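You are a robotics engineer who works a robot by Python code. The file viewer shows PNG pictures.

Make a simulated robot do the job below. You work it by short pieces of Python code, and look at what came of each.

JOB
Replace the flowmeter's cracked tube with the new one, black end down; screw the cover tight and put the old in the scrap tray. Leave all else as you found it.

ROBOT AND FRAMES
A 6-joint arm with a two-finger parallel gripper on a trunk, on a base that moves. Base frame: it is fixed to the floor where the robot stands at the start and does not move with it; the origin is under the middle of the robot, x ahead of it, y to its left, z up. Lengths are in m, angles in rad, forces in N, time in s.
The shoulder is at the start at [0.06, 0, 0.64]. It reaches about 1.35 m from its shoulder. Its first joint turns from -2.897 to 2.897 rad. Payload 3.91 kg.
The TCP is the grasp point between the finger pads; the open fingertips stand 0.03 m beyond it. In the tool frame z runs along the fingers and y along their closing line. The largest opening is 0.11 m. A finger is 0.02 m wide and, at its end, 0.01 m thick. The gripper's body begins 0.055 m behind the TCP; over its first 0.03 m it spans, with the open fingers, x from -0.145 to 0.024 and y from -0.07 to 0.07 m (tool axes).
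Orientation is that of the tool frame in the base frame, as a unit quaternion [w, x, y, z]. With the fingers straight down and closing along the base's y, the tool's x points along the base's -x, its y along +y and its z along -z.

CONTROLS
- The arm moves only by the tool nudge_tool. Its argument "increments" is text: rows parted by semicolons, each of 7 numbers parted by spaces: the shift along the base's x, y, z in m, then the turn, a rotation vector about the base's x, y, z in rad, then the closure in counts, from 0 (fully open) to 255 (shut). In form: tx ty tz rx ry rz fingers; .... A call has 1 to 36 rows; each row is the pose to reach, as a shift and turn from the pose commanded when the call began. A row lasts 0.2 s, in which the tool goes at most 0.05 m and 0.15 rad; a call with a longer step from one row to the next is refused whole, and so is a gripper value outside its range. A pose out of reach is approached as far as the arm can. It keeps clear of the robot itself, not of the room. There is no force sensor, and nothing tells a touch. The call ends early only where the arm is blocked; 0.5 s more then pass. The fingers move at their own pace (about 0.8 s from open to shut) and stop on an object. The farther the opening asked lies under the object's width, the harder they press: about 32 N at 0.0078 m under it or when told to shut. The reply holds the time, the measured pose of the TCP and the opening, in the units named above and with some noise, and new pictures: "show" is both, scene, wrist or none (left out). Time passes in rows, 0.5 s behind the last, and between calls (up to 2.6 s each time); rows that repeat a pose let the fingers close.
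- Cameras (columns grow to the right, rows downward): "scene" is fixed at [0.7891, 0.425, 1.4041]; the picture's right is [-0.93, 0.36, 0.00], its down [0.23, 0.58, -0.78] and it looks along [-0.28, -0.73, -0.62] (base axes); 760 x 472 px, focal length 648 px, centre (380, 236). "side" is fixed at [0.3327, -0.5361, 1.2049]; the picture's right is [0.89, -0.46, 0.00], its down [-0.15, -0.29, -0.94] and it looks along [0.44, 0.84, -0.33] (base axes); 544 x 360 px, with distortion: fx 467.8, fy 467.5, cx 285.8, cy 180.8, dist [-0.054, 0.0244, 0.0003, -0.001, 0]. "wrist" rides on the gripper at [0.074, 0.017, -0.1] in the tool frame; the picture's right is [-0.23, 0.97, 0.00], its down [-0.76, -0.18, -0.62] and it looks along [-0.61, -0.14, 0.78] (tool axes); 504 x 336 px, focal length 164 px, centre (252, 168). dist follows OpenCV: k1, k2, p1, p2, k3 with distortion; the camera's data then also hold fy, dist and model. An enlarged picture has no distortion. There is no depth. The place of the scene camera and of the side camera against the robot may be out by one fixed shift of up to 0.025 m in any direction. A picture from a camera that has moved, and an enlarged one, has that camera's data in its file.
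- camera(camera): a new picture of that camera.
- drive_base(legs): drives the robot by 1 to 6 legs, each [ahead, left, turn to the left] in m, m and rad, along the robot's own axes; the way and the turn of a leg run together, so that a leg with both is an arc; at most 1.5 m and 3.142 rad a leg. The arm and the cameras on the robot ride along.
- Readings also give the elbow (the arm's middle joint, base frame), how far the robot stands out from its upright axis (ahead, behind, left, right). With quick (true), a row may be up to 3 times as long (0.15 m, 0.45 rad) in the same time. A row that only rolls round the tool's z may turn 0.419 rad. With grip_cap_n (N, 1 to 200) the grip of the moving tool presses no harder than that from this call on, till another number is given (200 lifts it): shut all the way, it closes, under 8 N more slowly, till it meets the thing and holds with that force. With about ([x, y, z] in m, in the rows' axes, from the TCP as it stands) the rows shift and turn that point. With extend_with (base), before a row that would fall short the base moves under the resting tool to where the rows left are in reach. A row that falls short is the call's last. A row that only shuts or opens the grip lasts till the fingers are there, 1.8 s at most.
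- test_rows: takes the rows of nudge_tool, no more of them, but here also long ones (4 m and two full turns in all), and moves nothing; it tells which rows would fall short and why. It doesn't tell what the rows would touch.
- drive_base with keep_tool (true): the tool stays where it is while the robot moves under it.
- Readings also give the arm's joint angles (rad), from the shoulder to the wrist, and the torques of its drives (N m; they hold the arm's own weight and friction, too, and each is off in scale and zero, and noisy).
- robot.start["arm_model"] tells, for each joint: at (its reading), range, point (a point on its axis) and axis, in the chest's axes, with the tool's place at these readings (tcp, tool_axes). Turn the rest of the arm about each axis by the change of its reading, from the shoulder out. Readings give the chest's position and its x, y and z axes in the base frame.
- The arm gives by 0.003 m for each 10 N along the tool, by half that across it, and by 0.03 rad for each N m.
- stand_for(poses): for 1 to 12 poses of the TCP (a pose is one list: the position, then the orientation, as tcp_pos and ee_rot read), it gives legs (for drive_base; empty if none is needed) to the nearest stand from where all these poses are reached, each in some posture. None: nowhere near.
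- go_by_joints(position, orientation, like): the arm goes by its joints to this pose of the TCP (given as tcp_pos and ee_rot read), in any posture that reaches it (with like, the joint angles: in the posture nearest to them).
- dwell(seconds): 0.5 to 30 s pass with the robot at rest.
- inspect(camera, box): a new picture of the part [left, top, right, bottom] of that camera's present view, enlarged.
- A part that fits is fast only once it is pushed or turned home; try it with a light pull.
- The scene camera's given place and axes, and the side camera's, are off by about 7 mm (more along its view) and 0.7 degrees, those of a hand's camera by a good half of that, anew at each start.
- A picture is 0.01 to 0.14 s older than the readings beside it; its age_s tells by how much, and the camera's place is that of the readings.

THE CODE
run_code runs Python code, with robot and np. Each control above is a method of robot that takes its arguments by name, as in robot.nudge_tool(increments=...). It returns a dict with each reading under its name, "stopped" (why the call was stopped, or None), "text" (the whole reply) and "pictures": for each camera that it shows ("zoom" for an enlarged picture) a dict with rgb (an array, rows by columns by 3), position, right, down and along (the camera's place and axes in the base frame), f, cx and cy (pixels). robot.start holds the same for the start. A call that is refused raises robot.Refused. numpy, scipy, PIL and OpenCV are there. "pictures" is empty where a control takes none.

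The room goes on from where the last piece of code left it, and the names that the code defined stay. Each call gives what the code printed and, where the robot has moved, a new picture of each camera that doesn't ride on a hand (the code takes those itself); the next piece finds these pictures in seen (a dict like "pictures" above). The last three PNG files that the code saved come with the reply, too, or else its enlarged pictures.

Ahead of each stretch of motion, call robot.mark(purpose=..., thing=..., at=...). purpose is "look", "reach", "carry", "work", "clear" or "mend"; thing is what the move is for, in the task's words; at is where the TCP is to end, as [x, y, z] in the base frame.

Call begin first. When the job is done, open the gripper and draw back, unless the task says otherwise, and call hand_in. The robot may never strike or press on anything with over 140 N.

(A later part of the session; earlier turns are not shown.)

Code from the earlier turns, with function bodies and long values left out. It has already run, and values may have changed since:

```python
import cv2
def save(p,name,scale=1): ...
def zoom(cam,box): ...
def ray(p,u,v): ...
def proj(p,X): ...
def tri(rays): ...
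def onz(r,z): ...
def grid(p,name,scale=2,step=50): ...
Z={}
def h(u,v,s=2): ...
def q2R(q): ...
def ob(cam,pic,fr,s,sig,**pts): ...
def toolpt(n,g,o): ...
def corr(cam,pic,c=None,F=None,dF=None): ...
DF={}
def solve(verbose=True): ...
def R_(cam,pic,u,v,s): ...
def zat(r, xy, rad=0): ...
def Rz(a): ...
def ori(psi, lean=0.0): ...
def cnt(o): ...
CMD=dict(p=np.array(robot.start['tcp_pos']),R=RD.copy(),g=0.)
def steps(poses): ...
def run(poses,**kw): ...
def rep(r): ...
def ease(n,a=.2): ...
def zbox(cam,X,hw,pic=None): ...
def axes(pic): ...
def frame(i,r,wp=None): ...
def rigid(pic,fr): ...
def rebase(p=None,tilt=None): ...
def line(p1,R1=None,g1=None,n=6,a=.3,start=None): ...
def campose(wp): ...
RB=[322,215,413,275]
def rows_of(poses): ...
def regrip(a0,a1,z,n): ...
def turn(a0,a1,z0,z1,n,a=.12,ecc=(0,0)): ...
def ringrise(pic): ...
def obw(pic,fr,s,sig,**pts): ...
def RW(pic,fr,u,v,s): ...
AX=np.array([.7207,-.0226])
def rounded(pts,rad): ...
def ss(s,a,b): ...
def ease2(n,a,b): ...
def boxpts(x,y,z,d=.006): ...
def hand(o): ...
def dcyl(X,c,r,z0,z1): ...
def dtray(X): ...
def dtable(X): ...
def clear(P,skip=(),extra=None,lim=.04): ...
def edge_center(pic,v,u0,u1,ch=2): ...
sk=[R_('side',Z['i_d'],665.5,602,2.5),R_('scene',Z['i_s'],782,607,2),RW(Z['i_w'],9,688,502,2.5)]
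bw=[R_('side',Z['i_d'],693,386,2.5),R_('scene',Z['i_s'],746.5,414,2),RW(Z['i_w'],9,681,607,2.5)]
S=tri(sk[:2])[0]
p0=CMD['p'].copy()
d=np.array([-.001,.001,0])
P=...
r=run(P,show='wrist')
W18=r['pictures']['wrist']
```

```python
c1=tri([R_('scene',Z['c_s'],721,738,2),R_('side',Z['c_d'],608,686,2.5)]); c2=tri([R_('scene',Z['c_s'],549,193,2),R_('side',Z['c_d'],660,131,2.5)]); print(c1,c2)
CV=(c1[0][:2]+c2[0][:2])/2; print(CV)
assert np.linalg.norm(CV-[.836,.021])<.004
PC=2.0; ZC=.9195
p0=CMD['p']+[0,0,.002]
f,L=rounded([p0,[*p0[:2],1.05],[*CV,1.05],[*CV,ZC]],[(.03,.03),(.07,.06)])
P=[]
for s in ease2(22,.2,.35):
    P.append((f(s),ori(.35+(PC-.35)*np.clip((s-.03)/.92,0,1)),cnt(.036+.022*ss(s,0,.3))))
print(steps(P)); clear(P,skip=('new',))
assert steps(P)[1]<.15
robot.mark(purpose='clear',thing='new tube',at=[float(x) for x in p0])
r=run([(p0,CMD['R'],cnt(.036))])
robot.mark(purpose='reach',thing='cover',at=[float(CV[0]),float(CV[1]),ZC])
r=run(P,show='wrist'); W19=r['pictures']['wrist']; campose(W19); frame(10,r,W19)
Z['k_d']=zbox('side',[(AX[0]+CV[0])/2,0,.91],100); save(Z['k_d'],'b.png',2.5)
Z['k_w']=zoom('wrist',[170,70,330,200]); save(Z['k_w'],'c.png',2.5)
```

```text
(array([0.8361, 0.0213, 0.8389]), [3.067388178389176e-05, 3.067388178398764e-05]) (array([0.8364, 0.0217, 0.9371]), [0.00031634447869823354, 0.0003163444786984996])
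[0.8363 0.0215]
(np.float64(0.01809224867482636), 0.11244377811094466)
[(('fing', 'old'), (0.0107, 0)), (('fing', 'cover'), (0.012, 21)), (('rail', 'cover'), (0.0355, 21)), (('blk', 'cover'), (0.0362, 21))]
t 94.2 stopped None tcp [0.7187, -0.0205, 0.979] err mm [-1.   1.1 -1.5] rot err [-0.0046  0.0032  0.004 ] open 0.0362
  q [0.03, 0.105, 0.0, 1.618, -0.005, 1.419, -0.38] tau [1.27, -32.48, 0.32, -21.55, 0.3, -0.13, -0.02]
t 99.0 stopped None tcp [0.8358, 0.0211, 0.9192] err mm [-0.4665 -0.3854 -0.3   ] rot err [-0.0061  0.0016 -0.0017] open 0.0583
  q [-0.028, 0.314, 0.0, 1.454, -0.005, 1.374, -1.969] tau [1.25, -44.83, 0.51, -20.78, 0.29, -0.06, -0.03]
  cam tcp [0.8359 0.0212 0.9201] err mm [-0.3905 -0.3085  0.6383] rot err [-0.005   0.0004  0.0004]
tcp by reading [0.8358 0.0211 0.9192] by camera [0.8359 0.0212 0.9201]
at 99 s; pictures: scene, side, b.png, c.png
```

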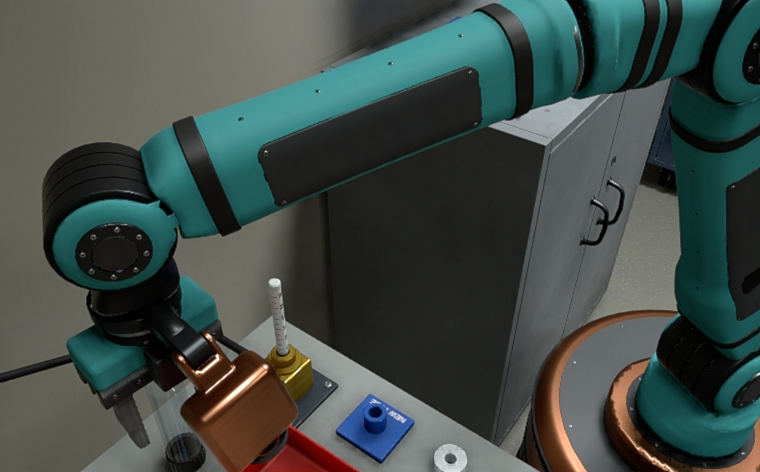

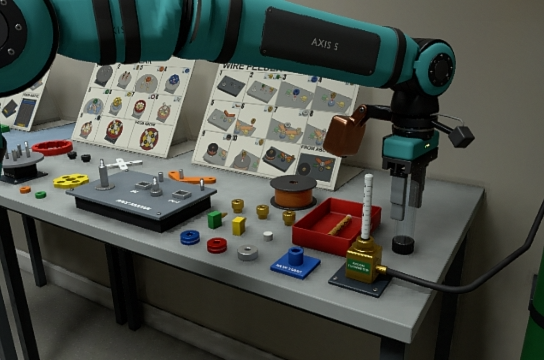

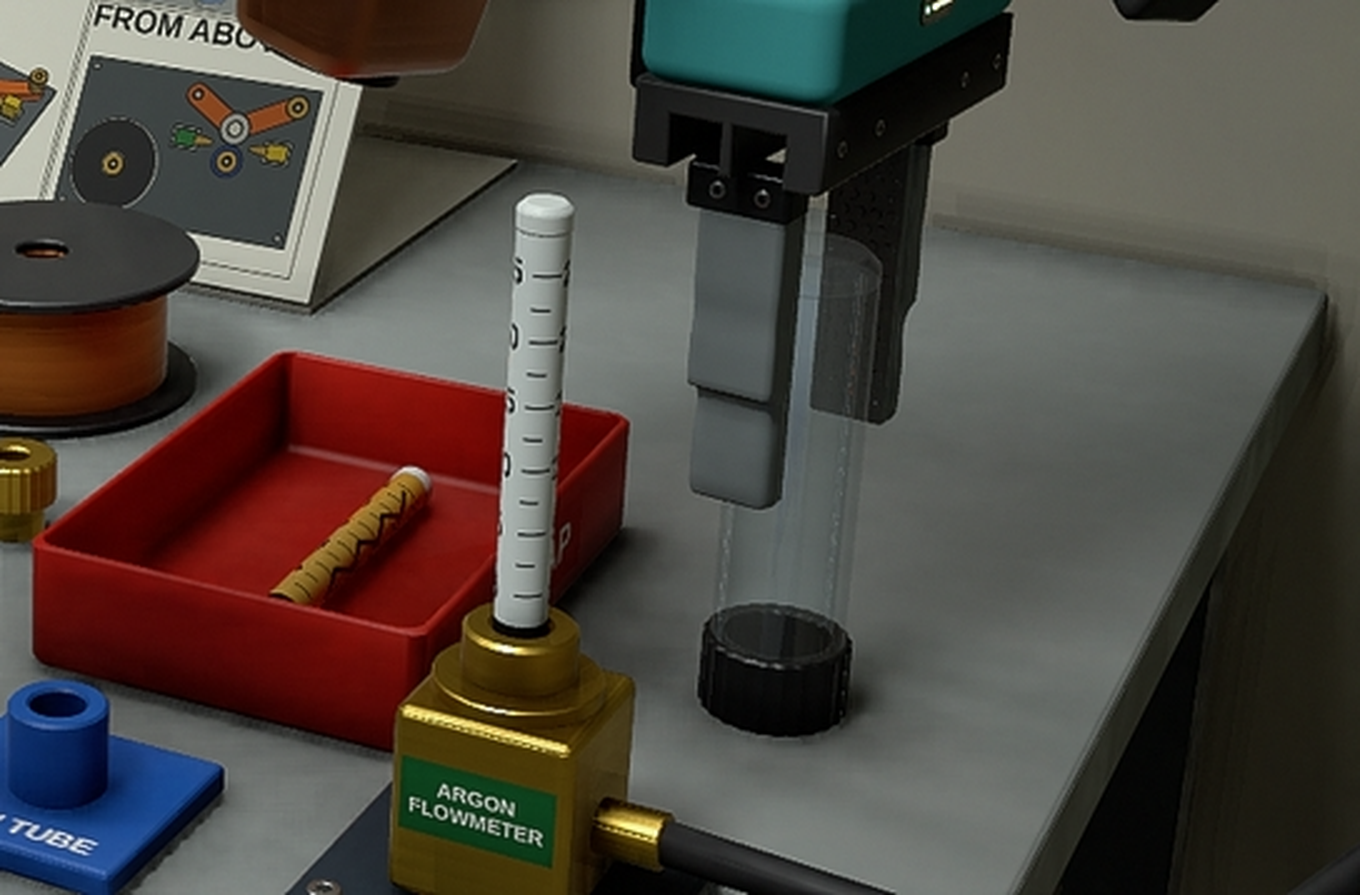

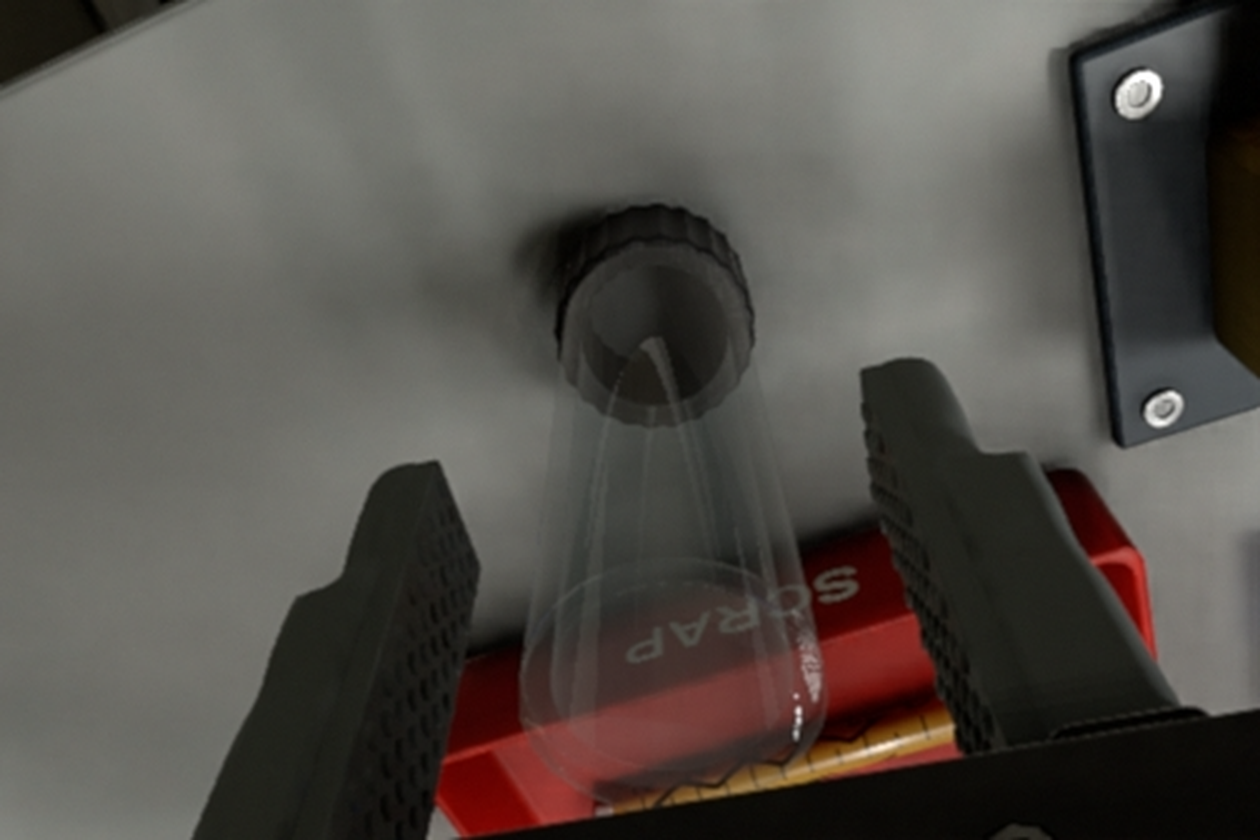

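```python
r=run([(CMD['p'],CMD['R'],255)],grip_cap_n=200)
if abs(r['opening']-.0318)<.002:
    robot.mark(purpose='carry',thing='cover',at=[float(AX[0]),float(AX[1]),.9805])
    f,L=rounded([CMD['p'],[*CV,1.122],[*AX,1.122],[*AX,.992]],[(.085,.07),(.035,.015)])
    P=[(f(s),ori(PC+(2.9-PC)*ss(s,.15,.65)),255) for s in ease2(32,.2,.5)]
    heldc=np.array([[rr*np.cos(a),rr*np.sin(a),t] for rr in (.013,.0185) for t in np.linspace(0,.1005,12) for a in np.linspace(0,2*np.pi,16,endpoint=False)])
    print(steps(P)); clear(P[3:],skip=('cover','new'),extra=heldc)
    r=run(P,show='wrist'); W20=r['pictures']['wrist']; campose(W20); frame(11,r,W20)
    Z['m_s']=zbox('scene',[*AX,.9],64); save(Z['m_s'],'a.png',2)
    Z['m_d']=zbox('side',[*AX,.9],46); save(Z['m_d'],'b.png',2.5)
    Z['m_w']=zoom('wrist',[205,75,295,135]); save(Z['m_w'],'c.png',2.5)
```

```text
t 99.7 stopped None tcp [0.8356, 0.021, 0.9193] err mm [-0.6665 -0.4854 -0.2   ] rot err [-0.0057  0.006  -0.0017] open 0.032
  q [-0.028, 0.314, 0.0, 1.454, -0.005, 1.375, -1.969] tau [1.19, -45.39, 0.46, -21.57, 0.33, 0.1, 0.0]
(np.float64(0.02014766867882989), 0.12940572371415554)
[(('fing', 'old'), (0.0003, 22)), (('held', 'meter'), (0.0035, 28)), (('held', 'old'), (0.007, 28)), (('held', 'table'), (0.0217, 0))]
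t 106.2 stopped None tcp [0.72, -0.0232, 0.9931] err mm [-0.7 -0.6  1.1] rot err [ 0.0017 -0.0022  0.0011] open 0.032
  q [0.035, 0.105, 0.0, 1.593, 0.002, 1.438, -2.937] tau [1.07, -32.18, 0.59, -21.3, 0.24, 0.01, 0.02]
  cam tcp [ 0.7197 -0.0218  0.9924] err mm [-0.9626  0.8083  0.3622] rot err [ 0.0038 -0.004   0.0049]
tcp by reading [ 0.72   -0.0232  0.9931] by camera [ 0.7197 -0.0218  0.9924]
at 106 s; pictures: scene, side, a.png, b.png, c.png
```

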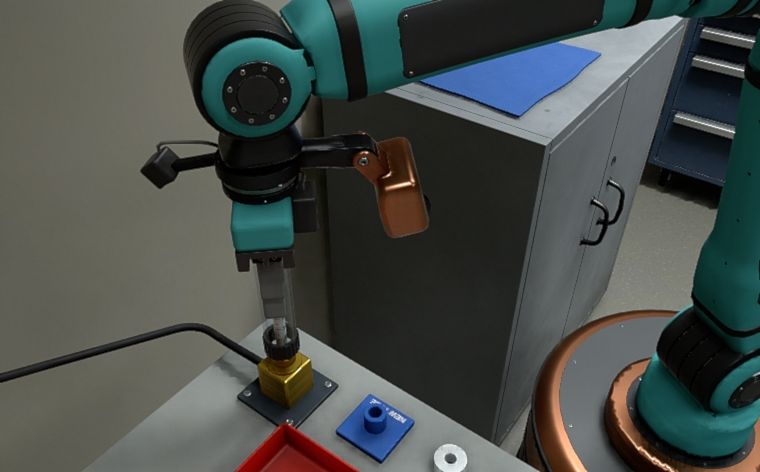

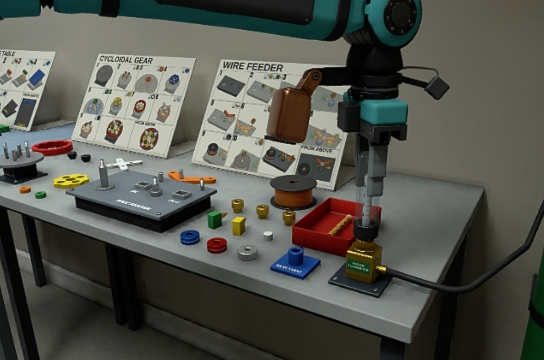

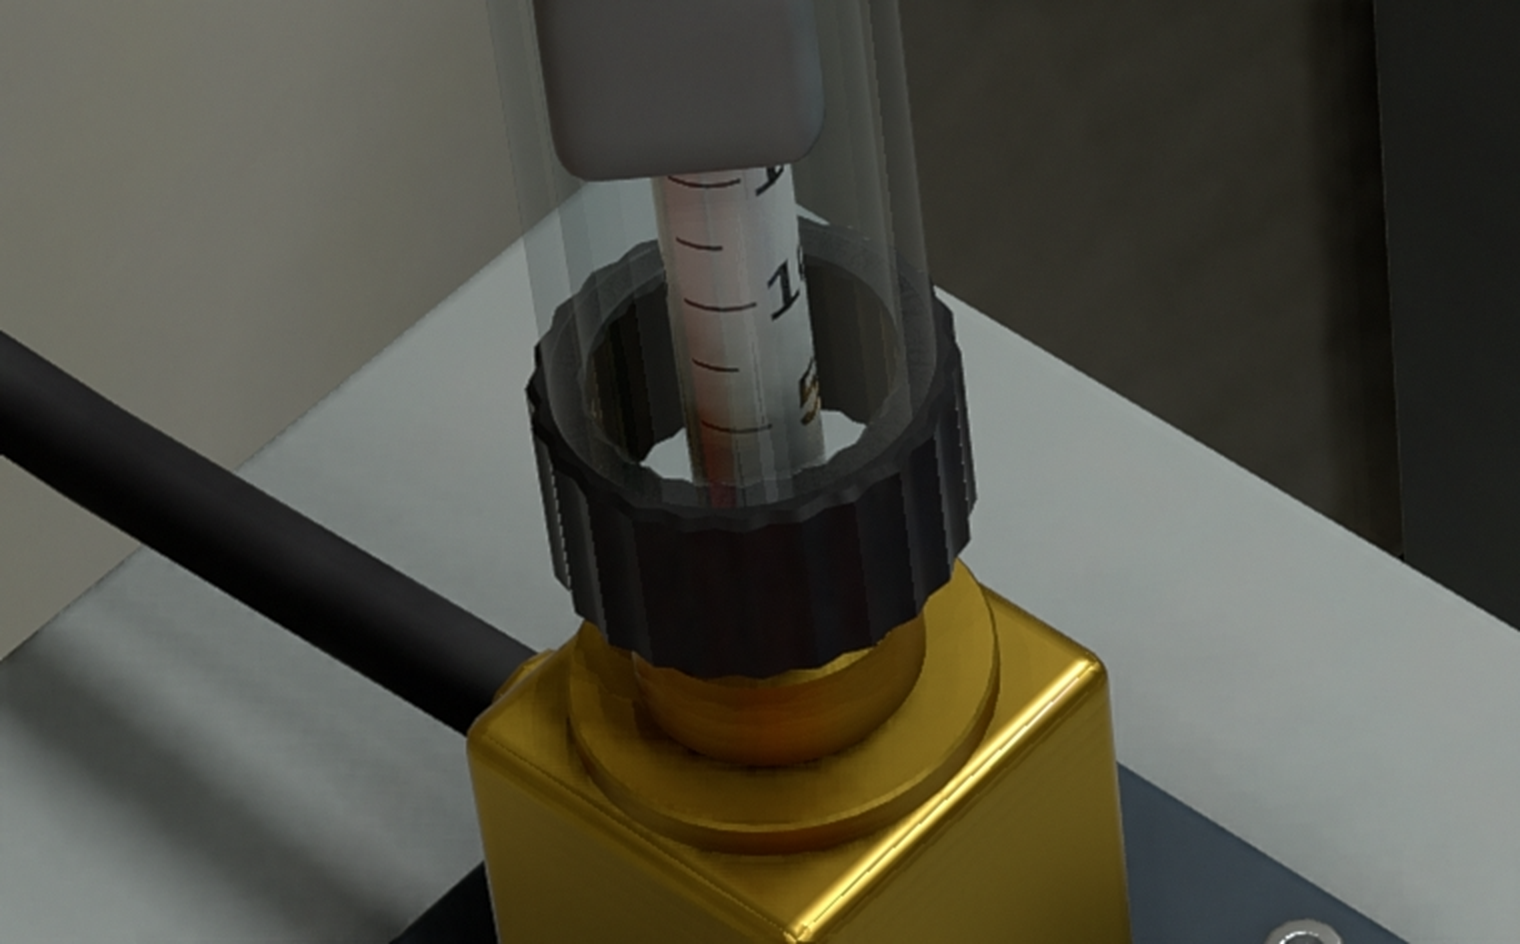

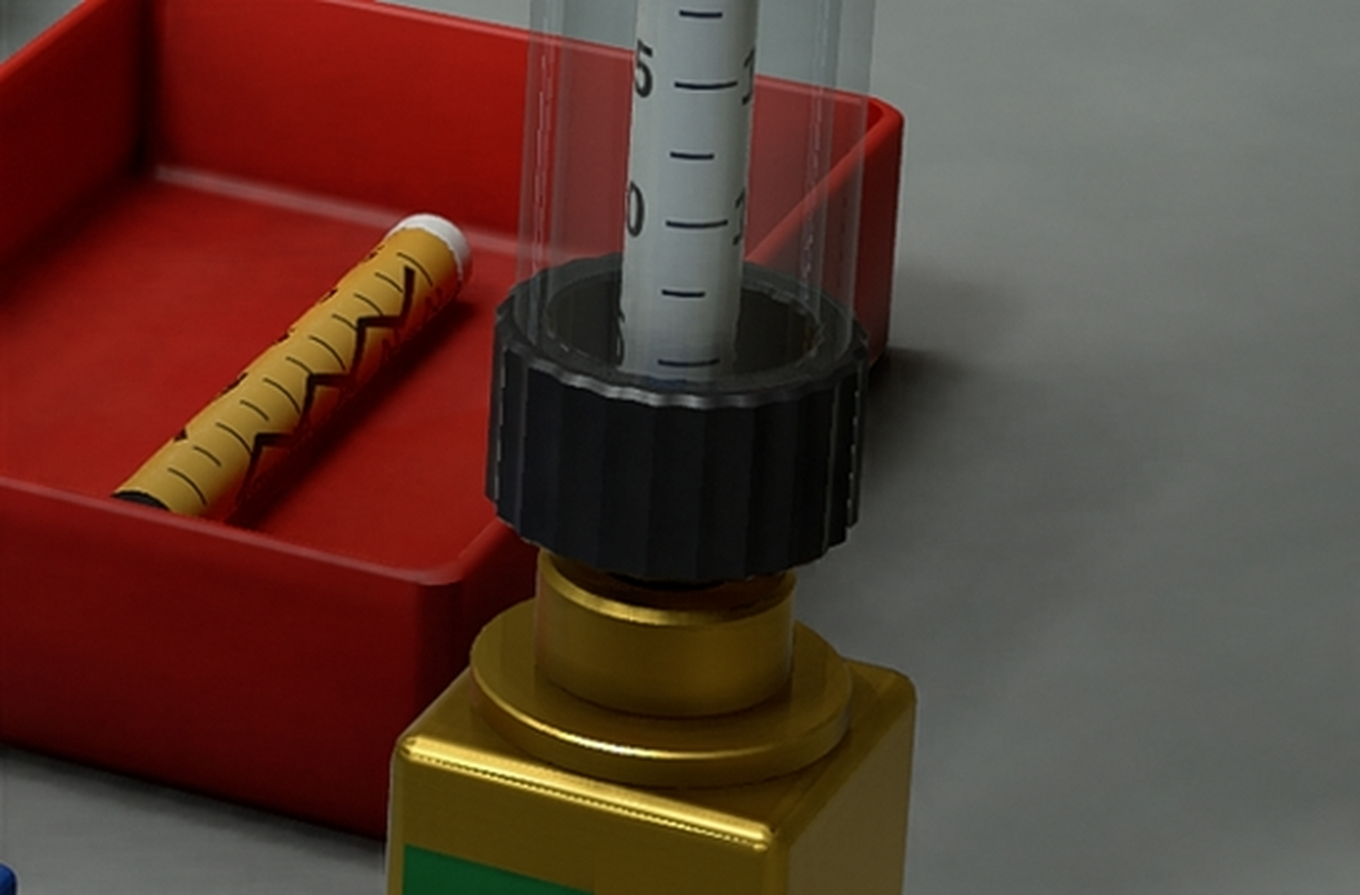

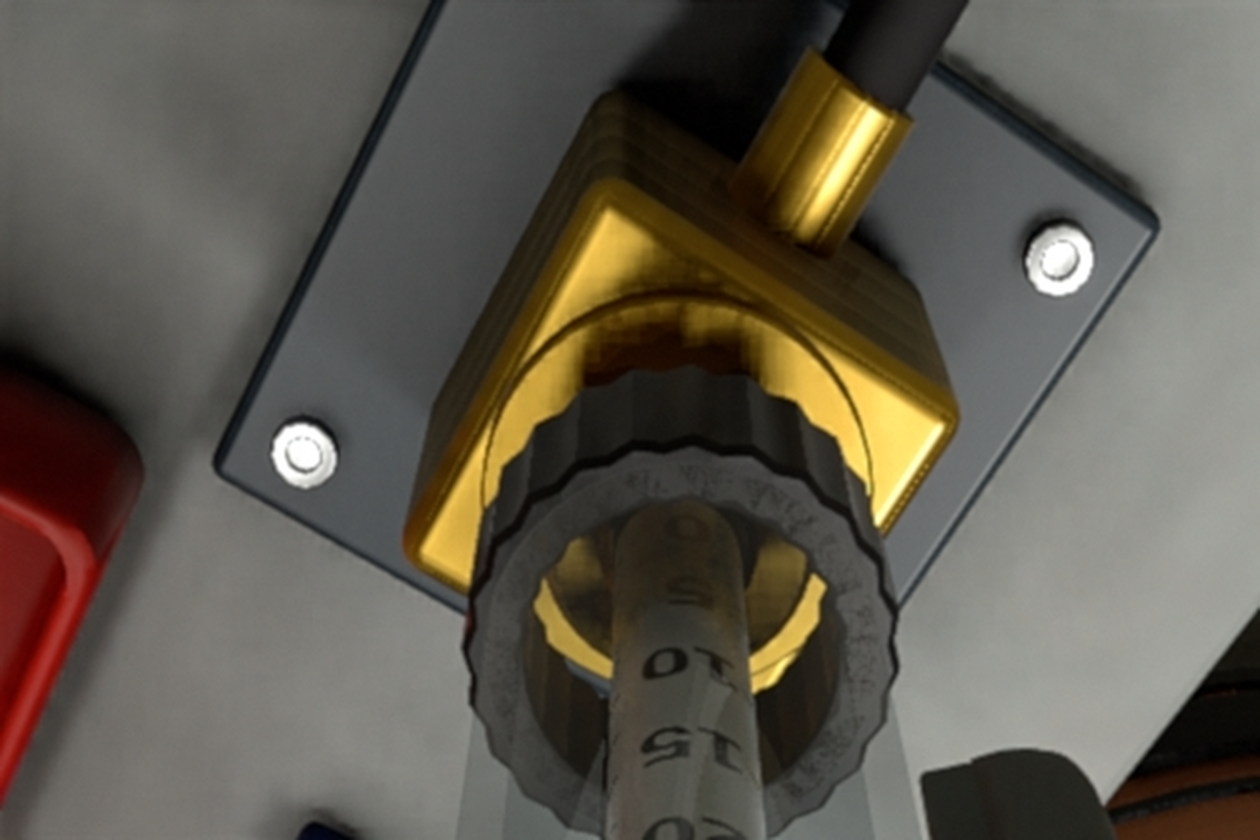

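```python
DF[11]=np.zeros(6)
rg=[R_('side',Z['m_d'],681.5,330,2.5),R_('scene',Z['m_s'],744,372,2),RW(Z['m_w'],11,682,652,2.5)]
print(tri(rg[:2]),tri(rg),S)
print([zat(x,S[:2]) for x in rg],'wrist collar',zat(RW(Z['m_w'],11,677,490,2.5),S[:2]))
print('ref ring tight',tri([R_('side',Z['si_m2'],739,103,2.5),R_('scene',Z['s4'],724,432,2)]))
Z['m_d2']=zbox('side',[*AX,.95],80)
for cam,pic,s,rows in [('side',Z['m_d'],2.5,[(130,526,866),(230,520,858)]),('scene',Z['m_s'],2,[(30,492,903),(260,526,931)])]:
    for v,a,b in rows:
        vv=int(v/s); e=edge_center(pic,vv,a/s,b/s); print(cam,e*s,zat(ray(corr(cam,pic),e.mean(),vv+.5),S[:2]))
```

```text
(array([ 0.7208, -0.0224,  0.9124]), [3.3823444178560616e-05, 3.3823444178605956e-05]) (array([ 0.7207, -0.0225,  0.9125]), [7.3555461923274e-05, 0.0001388478531230766, 0.00014656678177094937]) [ 0.7207 -0.0225  0.8876]
[(0.9125, 0.0001), (0.9123, -0.0001), (0.9125, -0.0001)] wrist collar (0.8725, 0.0)
ref ring tight (array([ 0.7207, -0.0228,  0.8941]), [2.7346337148036372e-05, 2.734633714799552e-05])
side [523.5609 866.3608] (0.9339, 0.0002)
side [518.3292 858.9094] (0.9232, 0.0002)
scene [489.4162 901.1268] (0.953, -0.0005)
scene [526.7938 926.9058] (0.926, -0.0004)
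at 106 s; pictures: 125_zoom.png
```

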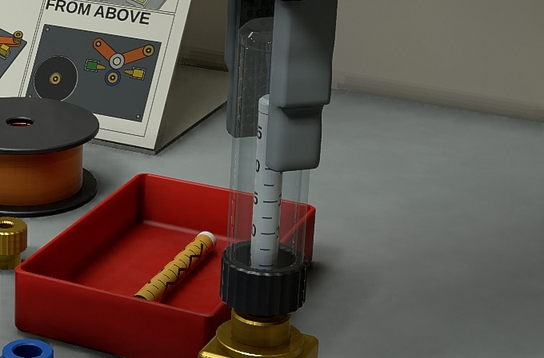

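```python
r=run(line([*AX,.977],n=7,a=.35),show='wrist'); campose(r['pictures']['wrist'])
def ringz(pic):
    a=cv2.GaussianBlur(pic['rgb'].astype(float)[:,:,0],(0,0),.8); e=[]
    for u in range(204,230):
        g=-np.gradient(a[45:100,u]); i=int(np.argmax(g[2:-2]))+2; wv=np.clip(g[i-2:i+3],0,None); e.append(45+(wv*np.arange(i-2,i+3)).sum()/wv.sum())
    return np.array(e)
def rise(pic): return float(np.mean(ringz(Z['ring0'])-ringz(pic))/3.55)
print([round(rise(Z['ring%d'%k]),2) for k in range(10)])
Z['t0']=zoom('side',RB); print('rise now',rise(Z['t0']))
save(np.hstack([Z['ring8']['rgb'][:,130:420],Z['t0']['rgb'][:,130:420]]),'a.png',2.5)
```

```text
t 107.7 stopped None tcp [0.7214, -0.0224, 0.9787] err mm [0.7 0.2 1.7] rot err [ 0.0017 -0.0022  0.0011] open 0.0322
  q [0.035, 0.106, 0.0, 1.616, 0.002, 1.414, -2.937] tau [2.51, -28.79, 0.31, -17.27, -0.15, -0.12, 0.05]
  cam tcp [ 0.7206 -0.0229  0.9803] err mm [-0.0993 -0.3067  3.3171] rot err [ 0.0042 -0.0019  0.0057]
[0.0, 0.71, 1.36, 1.99, 2.38, 2.76, 3.08, 3.51, 3.87, 7.86]
rise now 4.50440998454521
at 108 s; pictures: scene, side, a.png
```

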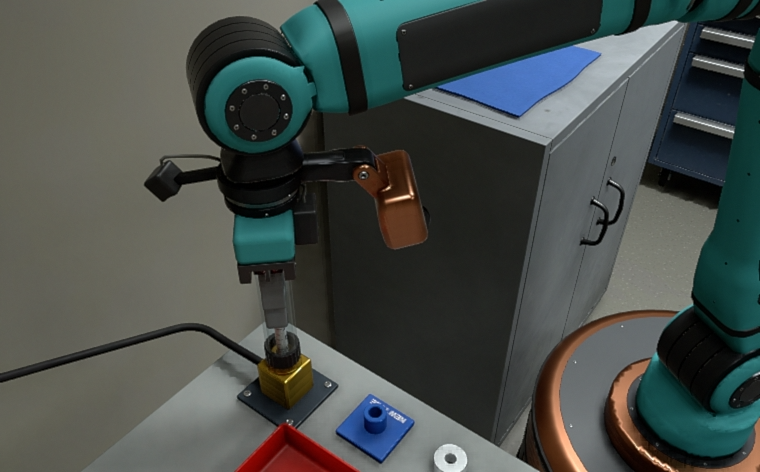

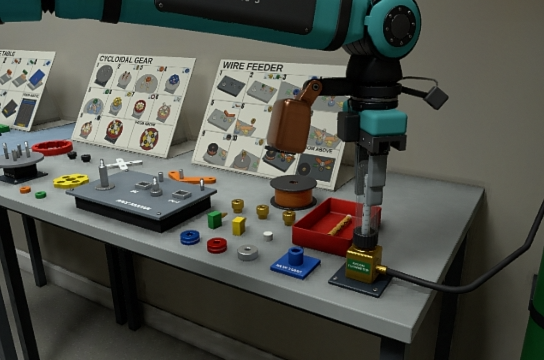

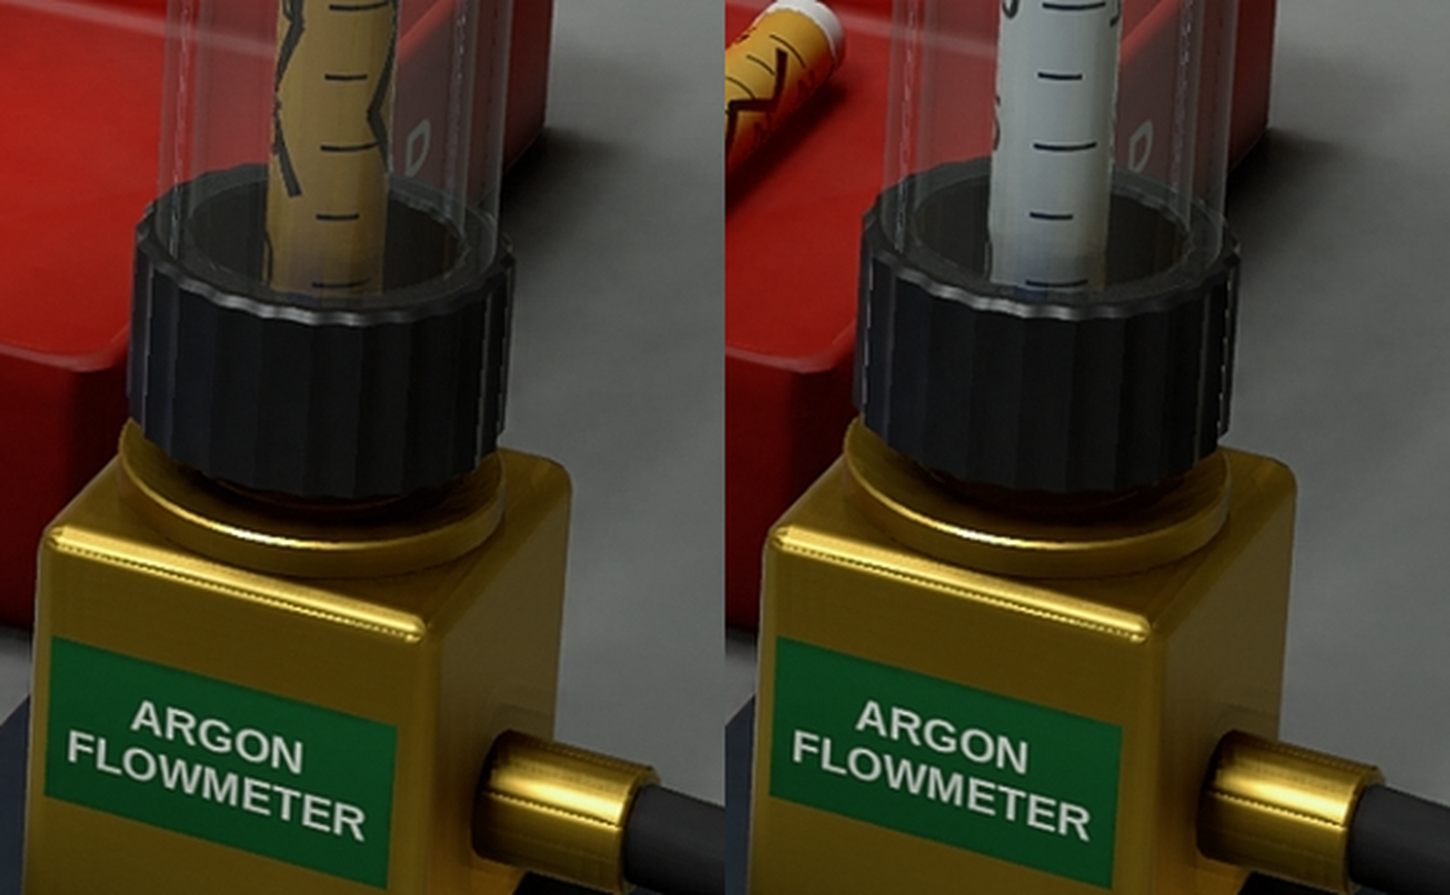

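```python
def ringz(pic):
    a=cv2.GaussianBlur(pic['rgb'].astype(float)[:,:,0],(0,0),.8); e=[]
    for u in range(204,228):
        g=-np.gradient(a[55:100,u]); i=int(np.argmax(g[2:-2]))+2; wv=np.clip(g[i-2:i+3],0,None); e.append(55+(wv*np.arange(i-2,i+3)).sum()/wv.sum())
    return np.array(e)
def rise(pic): return float(np.mean(ringz(Z['ring0'])-ringz(pic))/3.55)
print([round(rise(Z['ring%d'%k]),2) for k in range(9)],rise(Z['t0']))
robot.mark(purpose='work',thing='cover',at=[float(AX[0]),float(AX[1]),.976])
P=turn(2.9,-2.95,.977,.977,32,a=.12); print(steps(P))
r=run(P,show='wrist'); campose(r['pictures']['wrist'])
Z['t1']=zoom('side',RB); print('rise now',rise(Z['t1']))
save(np.hstack([Z['t0']['rgb'][:,130:420],Z['t1']['rgb'][:,130:420]]),'a.png',2.5)
```

```text
[0.0, 0.72, 1.36, 1.99, 2.38, 2.77, 3.07, 3.51, 3.86] 4.4979918105883065
(np.float64(0.0), 0.20774147727272763)
t 114.5 stopped None tcp [0.7206, -0.0223, 0.9782] err mm [-0.1  0.3  1.2] rot err [ 0.      0.     -0.0012] open 0.0321
  q [0.035, 0.108, 0.0, 1.618, 0.0, 1.414, 2.918] tau [1.05, -28.22, 0.42, -20.23, 0.13, -0.74, 0.01]
  cam tcp [ 0.7203 -0.0216  0.9778] err mm [-0.3513  0.9614  0.7551] rot err [0.0023 0.0006 0.0001]
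rise now 3.1350036410326716
at 114 s; pictures: scene, side, a.png
```

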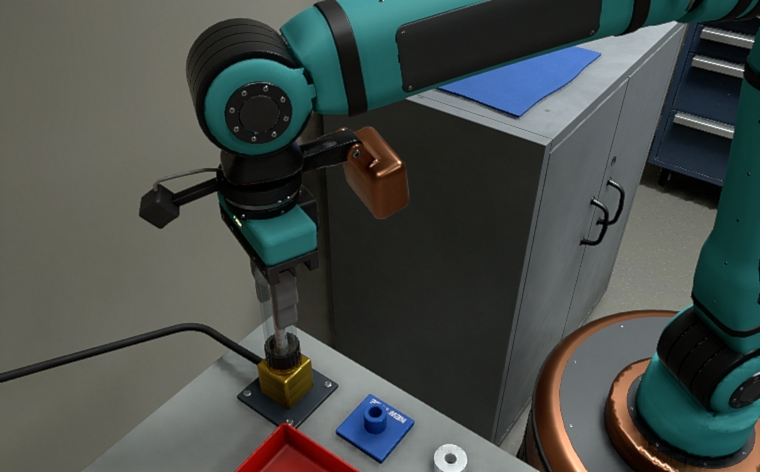

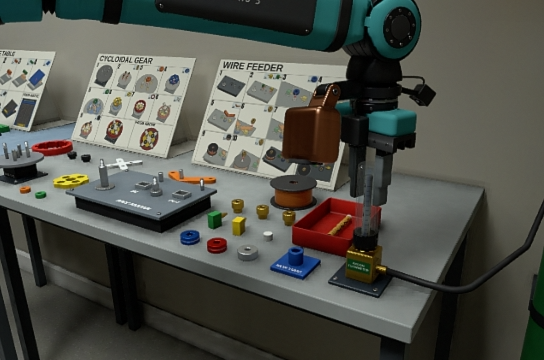

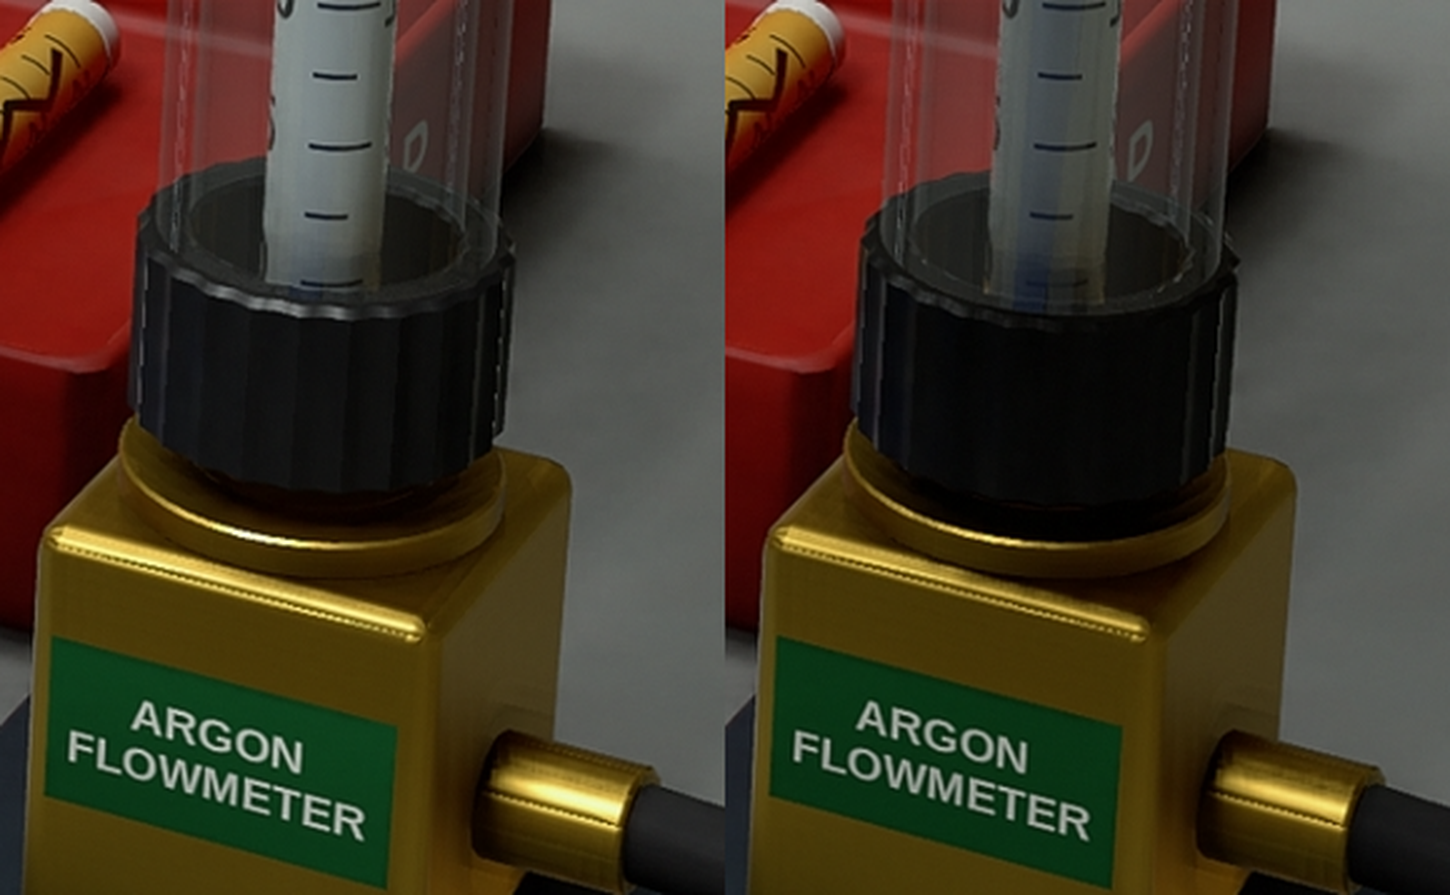

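```python
def stroke(a0,a1,z,n):
    P=regrip(CUR,a0,z,15)[1:]; print(steps(P))
    r=run(P)
    assert r['stopped'] is None and abs(r['opening']-.032)<.002
    P=turn(a0,a1,z-.0008,z-.0008,n,a=.13); print(steps(P))
    r=run(P,show='wrist'); campose(r['pictures']['wrist'])
    p=zoom('side',RB); print('rise now',rise(p)); return r,p
CUR=-2.95
r,Z['t2']=stroke(1.8,-2.95,.977,25)
save(np.hstack([Z['t1']['rgb'][:,130:420],Z['t2']['rgb'][:,130:420]]),'a.png',2.5)
```

```text
(np.float64(0.0), 0.3725490196078436)
t 119.1 stopped None tcp [0.7211, -0.0217, 0.9775] err mm [0.4 0.9 0.5] rot err [-0.0041 -0.0019  0.0005] open 0.0319
  q [0.031, 0.106, 0.0, 1.62, -0.005, 1.41, -1.833] tau [2.29, -32.36, 0.38, -20.51, -0.14, 0.1, 0.03]
(np.float64(0.0008000000000000229), 0.2183908045977018)
t 124.5 stopped None tcp [0.7203, -0.0227, 0.9754] err mm [-0.4 -0.1 -0.8] rot err [-0.0034 -0.0064  0.0008] open 0.0319
  q [0.035, 0.105, 0.0, 1.625, 0.0, 1.403, 2.916] tau [0.47, -31.28, 0.44, -21.31, 0.29, -0.04, 0.07]
  cam tcp [ 0.7198 -0.0225  0.9761] err mm [-0.8526  0.0996 -0.0508] rot err [ 0.0025 -0.0034  0.0025]
rise now 1.963607975749162
at 125 s; pictures: scene, side, a.png
```

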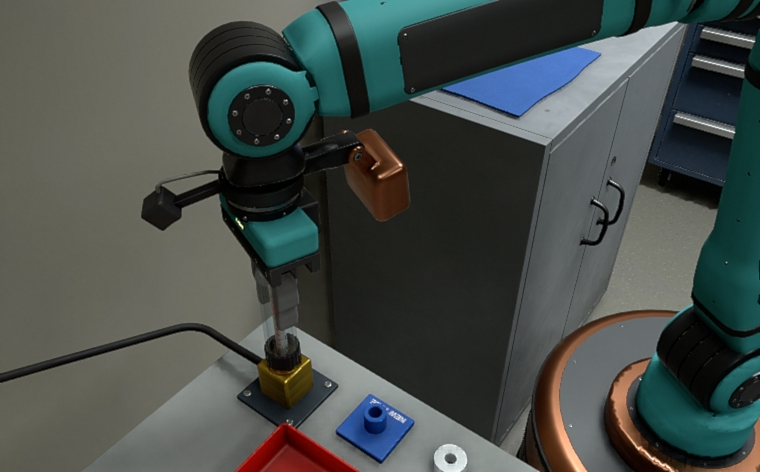

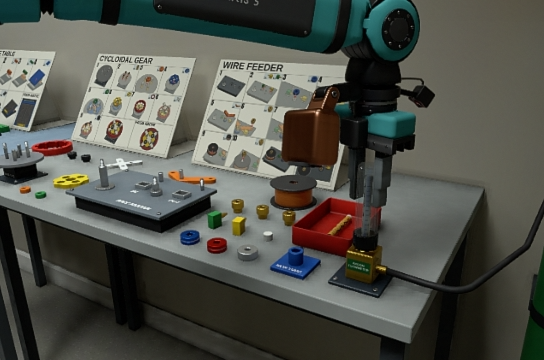

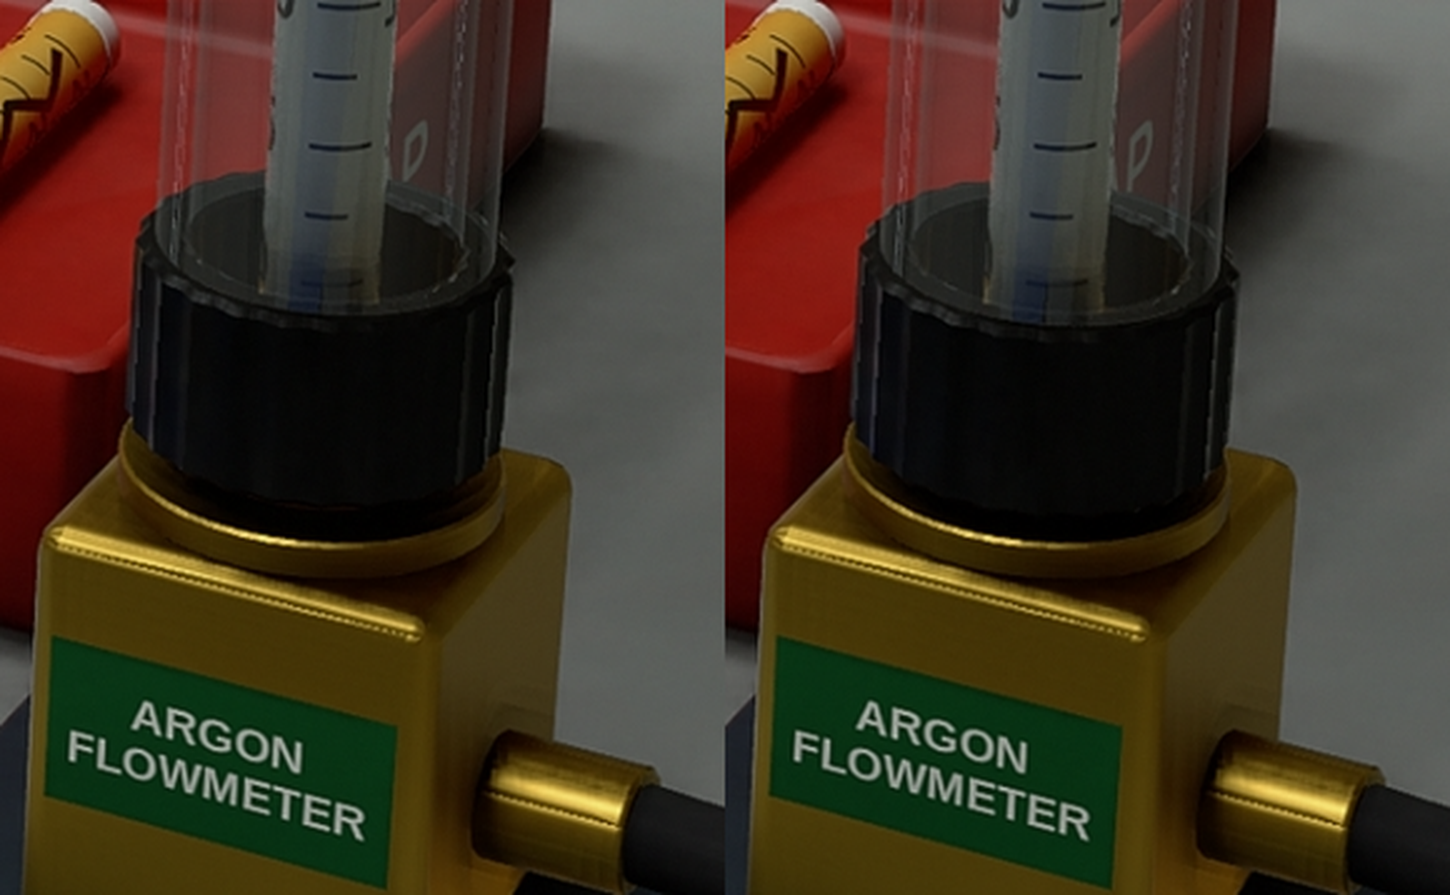

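```python
r,Z['t3']=stroke(1.8,-2.95,.9762,25)
save(np.hstack([Z['ring0']['rgb'][:,130:420],Z['t3']['rgb'][:,130:420]]),'a.png',2.5)
```

```text
(np.float64(0.0), 0.3725490196078436)
t 129.2 stopped None tcp [0.7213, -0.0219, 0.9767] err mm [0.6 0.7 0.5] rot err [-0.0072  0.0006  0.0018] open 0.0318
  q [0.031, 0.106, 0.0, 1.621, -0.005, 1.41, -1.833] tau [0.37, -31.72, 0.5, -20.7, 0.3, 0.02, 0.1]
(np.float64(0.0008000000000000229), 0.2183908045977018)
t 134.6 stopped None tcp [0.72, -0.0224, 0.9747] err mm [-0.7  0.2 -0.7] rot err [-0.0014 -0.0062 -0.0012] open 0.0318
  q [0.035, 0.105, 0.0, 1.625, 0.0, 1.403, 2.918] tau [0.89, -29.8, 0.53, -19.06, 0.34, -0.01, 0.03]
  cam tcp [ 0.72   -0.0225  0.976 ] err mm [-0.7487  0.1199  0.6495] rot err [ 0.0027 -0.0034  0.0012]
rise now 0.8066785436552192
at 135 s; pictures: scene, side, a.png
```

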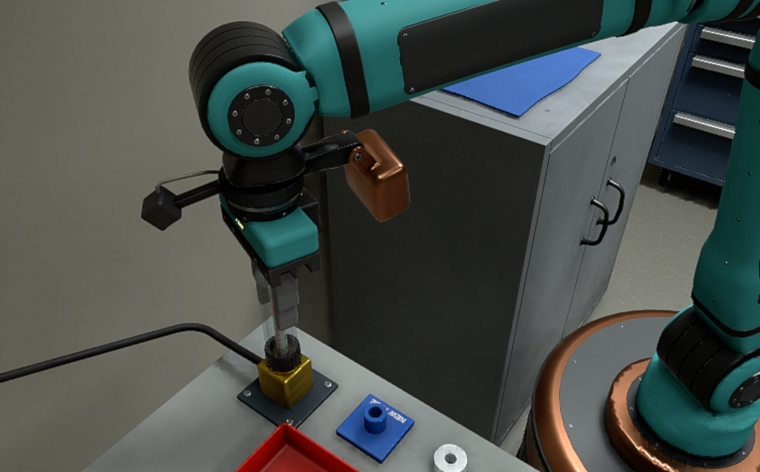

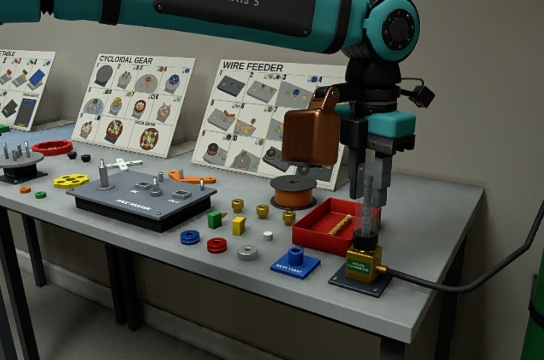

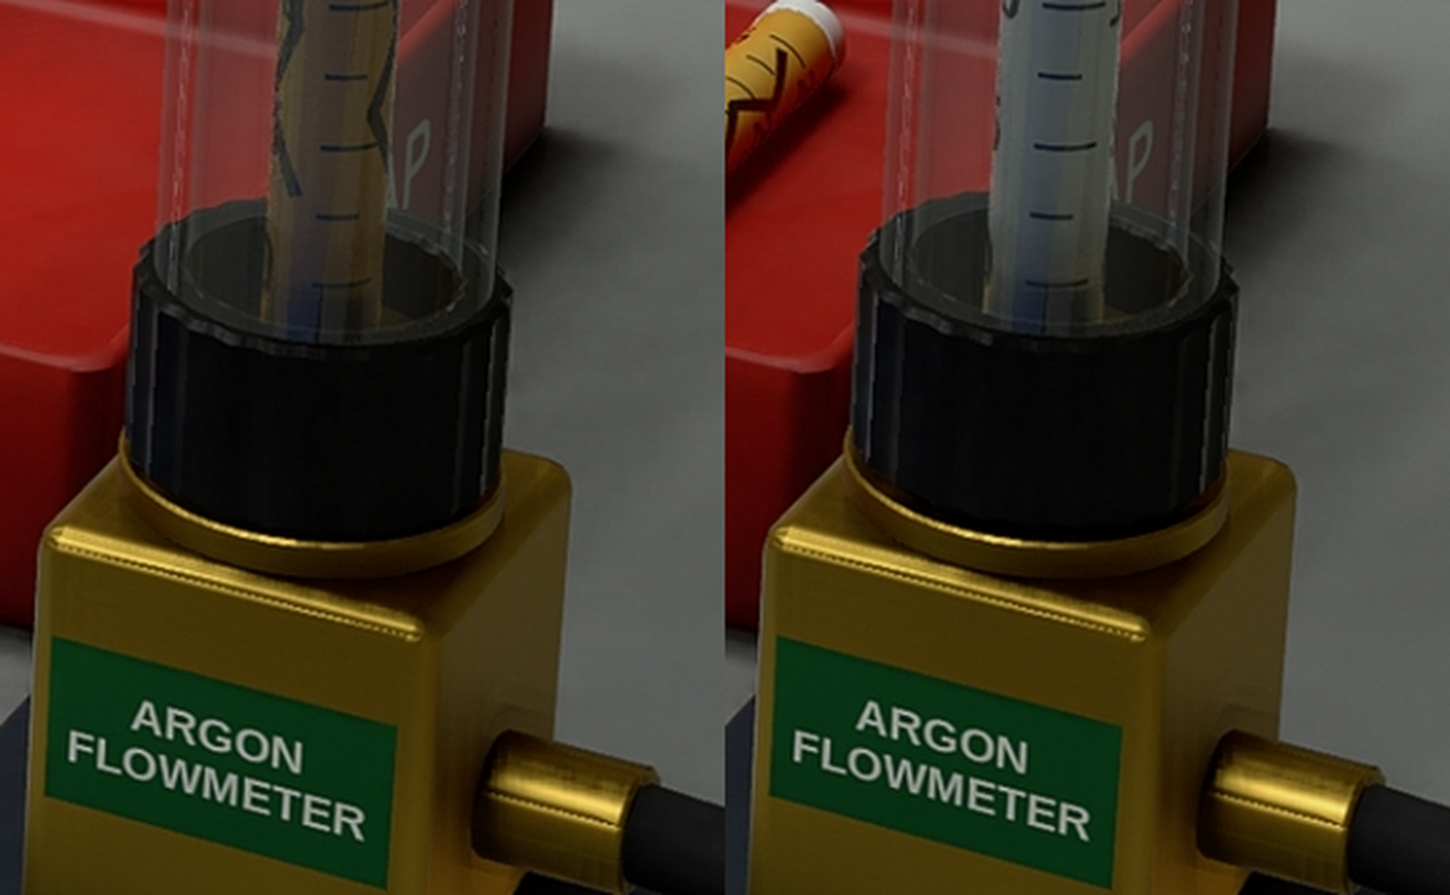

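```python
r,Z['t4']=stroke(1.8,-1.55,.9754,20)
save(np.hstack([Z['ring0']['rgb'][:,130:420],Z['t4']['rgb'][:,130:420]]),'a.png',2.5)
```

```text
(np.float64(1.1102230246251565e-16), 0.3725490196078436)
t 139.2 stopped None tcp [0.7214, -0.0212, 0.975] err mm [ 0.7  1.4 -0.4] rot err [-0.0035  0.0053 -0.001 ] open 0.0318
  q [0.033, 0.108, 0.0, 1.621, -0.003, 1.41, -1.833] tau [1.05, -31.56, 0.4, -23.11, 0.37, -0.75, -0.02]
(np.float64(0.0008000000000000229), 0.1925287356321843)
t 143.6 stopped None tcp [0.7206, -0.0226, 0.9738] err mm [-0.1  0.  -0.8] rot err [ 0.0043 -0.0014  0.0061] open 0.0317
  q [0.035, 0.105, 0.0, 1.627, 0.002, 1.403, 1.51] tau [0.09, -34.72, 0.3, -21.09, 0.4, 0.85, 0.28]
  cam tcp [ 0.72   -0.0234  0.9749] err mm [-0.7233 -0.8359  0.3278] rot err [ 0.002  -0.0016  0.0065]
rise now 0.03972742499433088
at 144 s; pictures: scene, side, a.png
```

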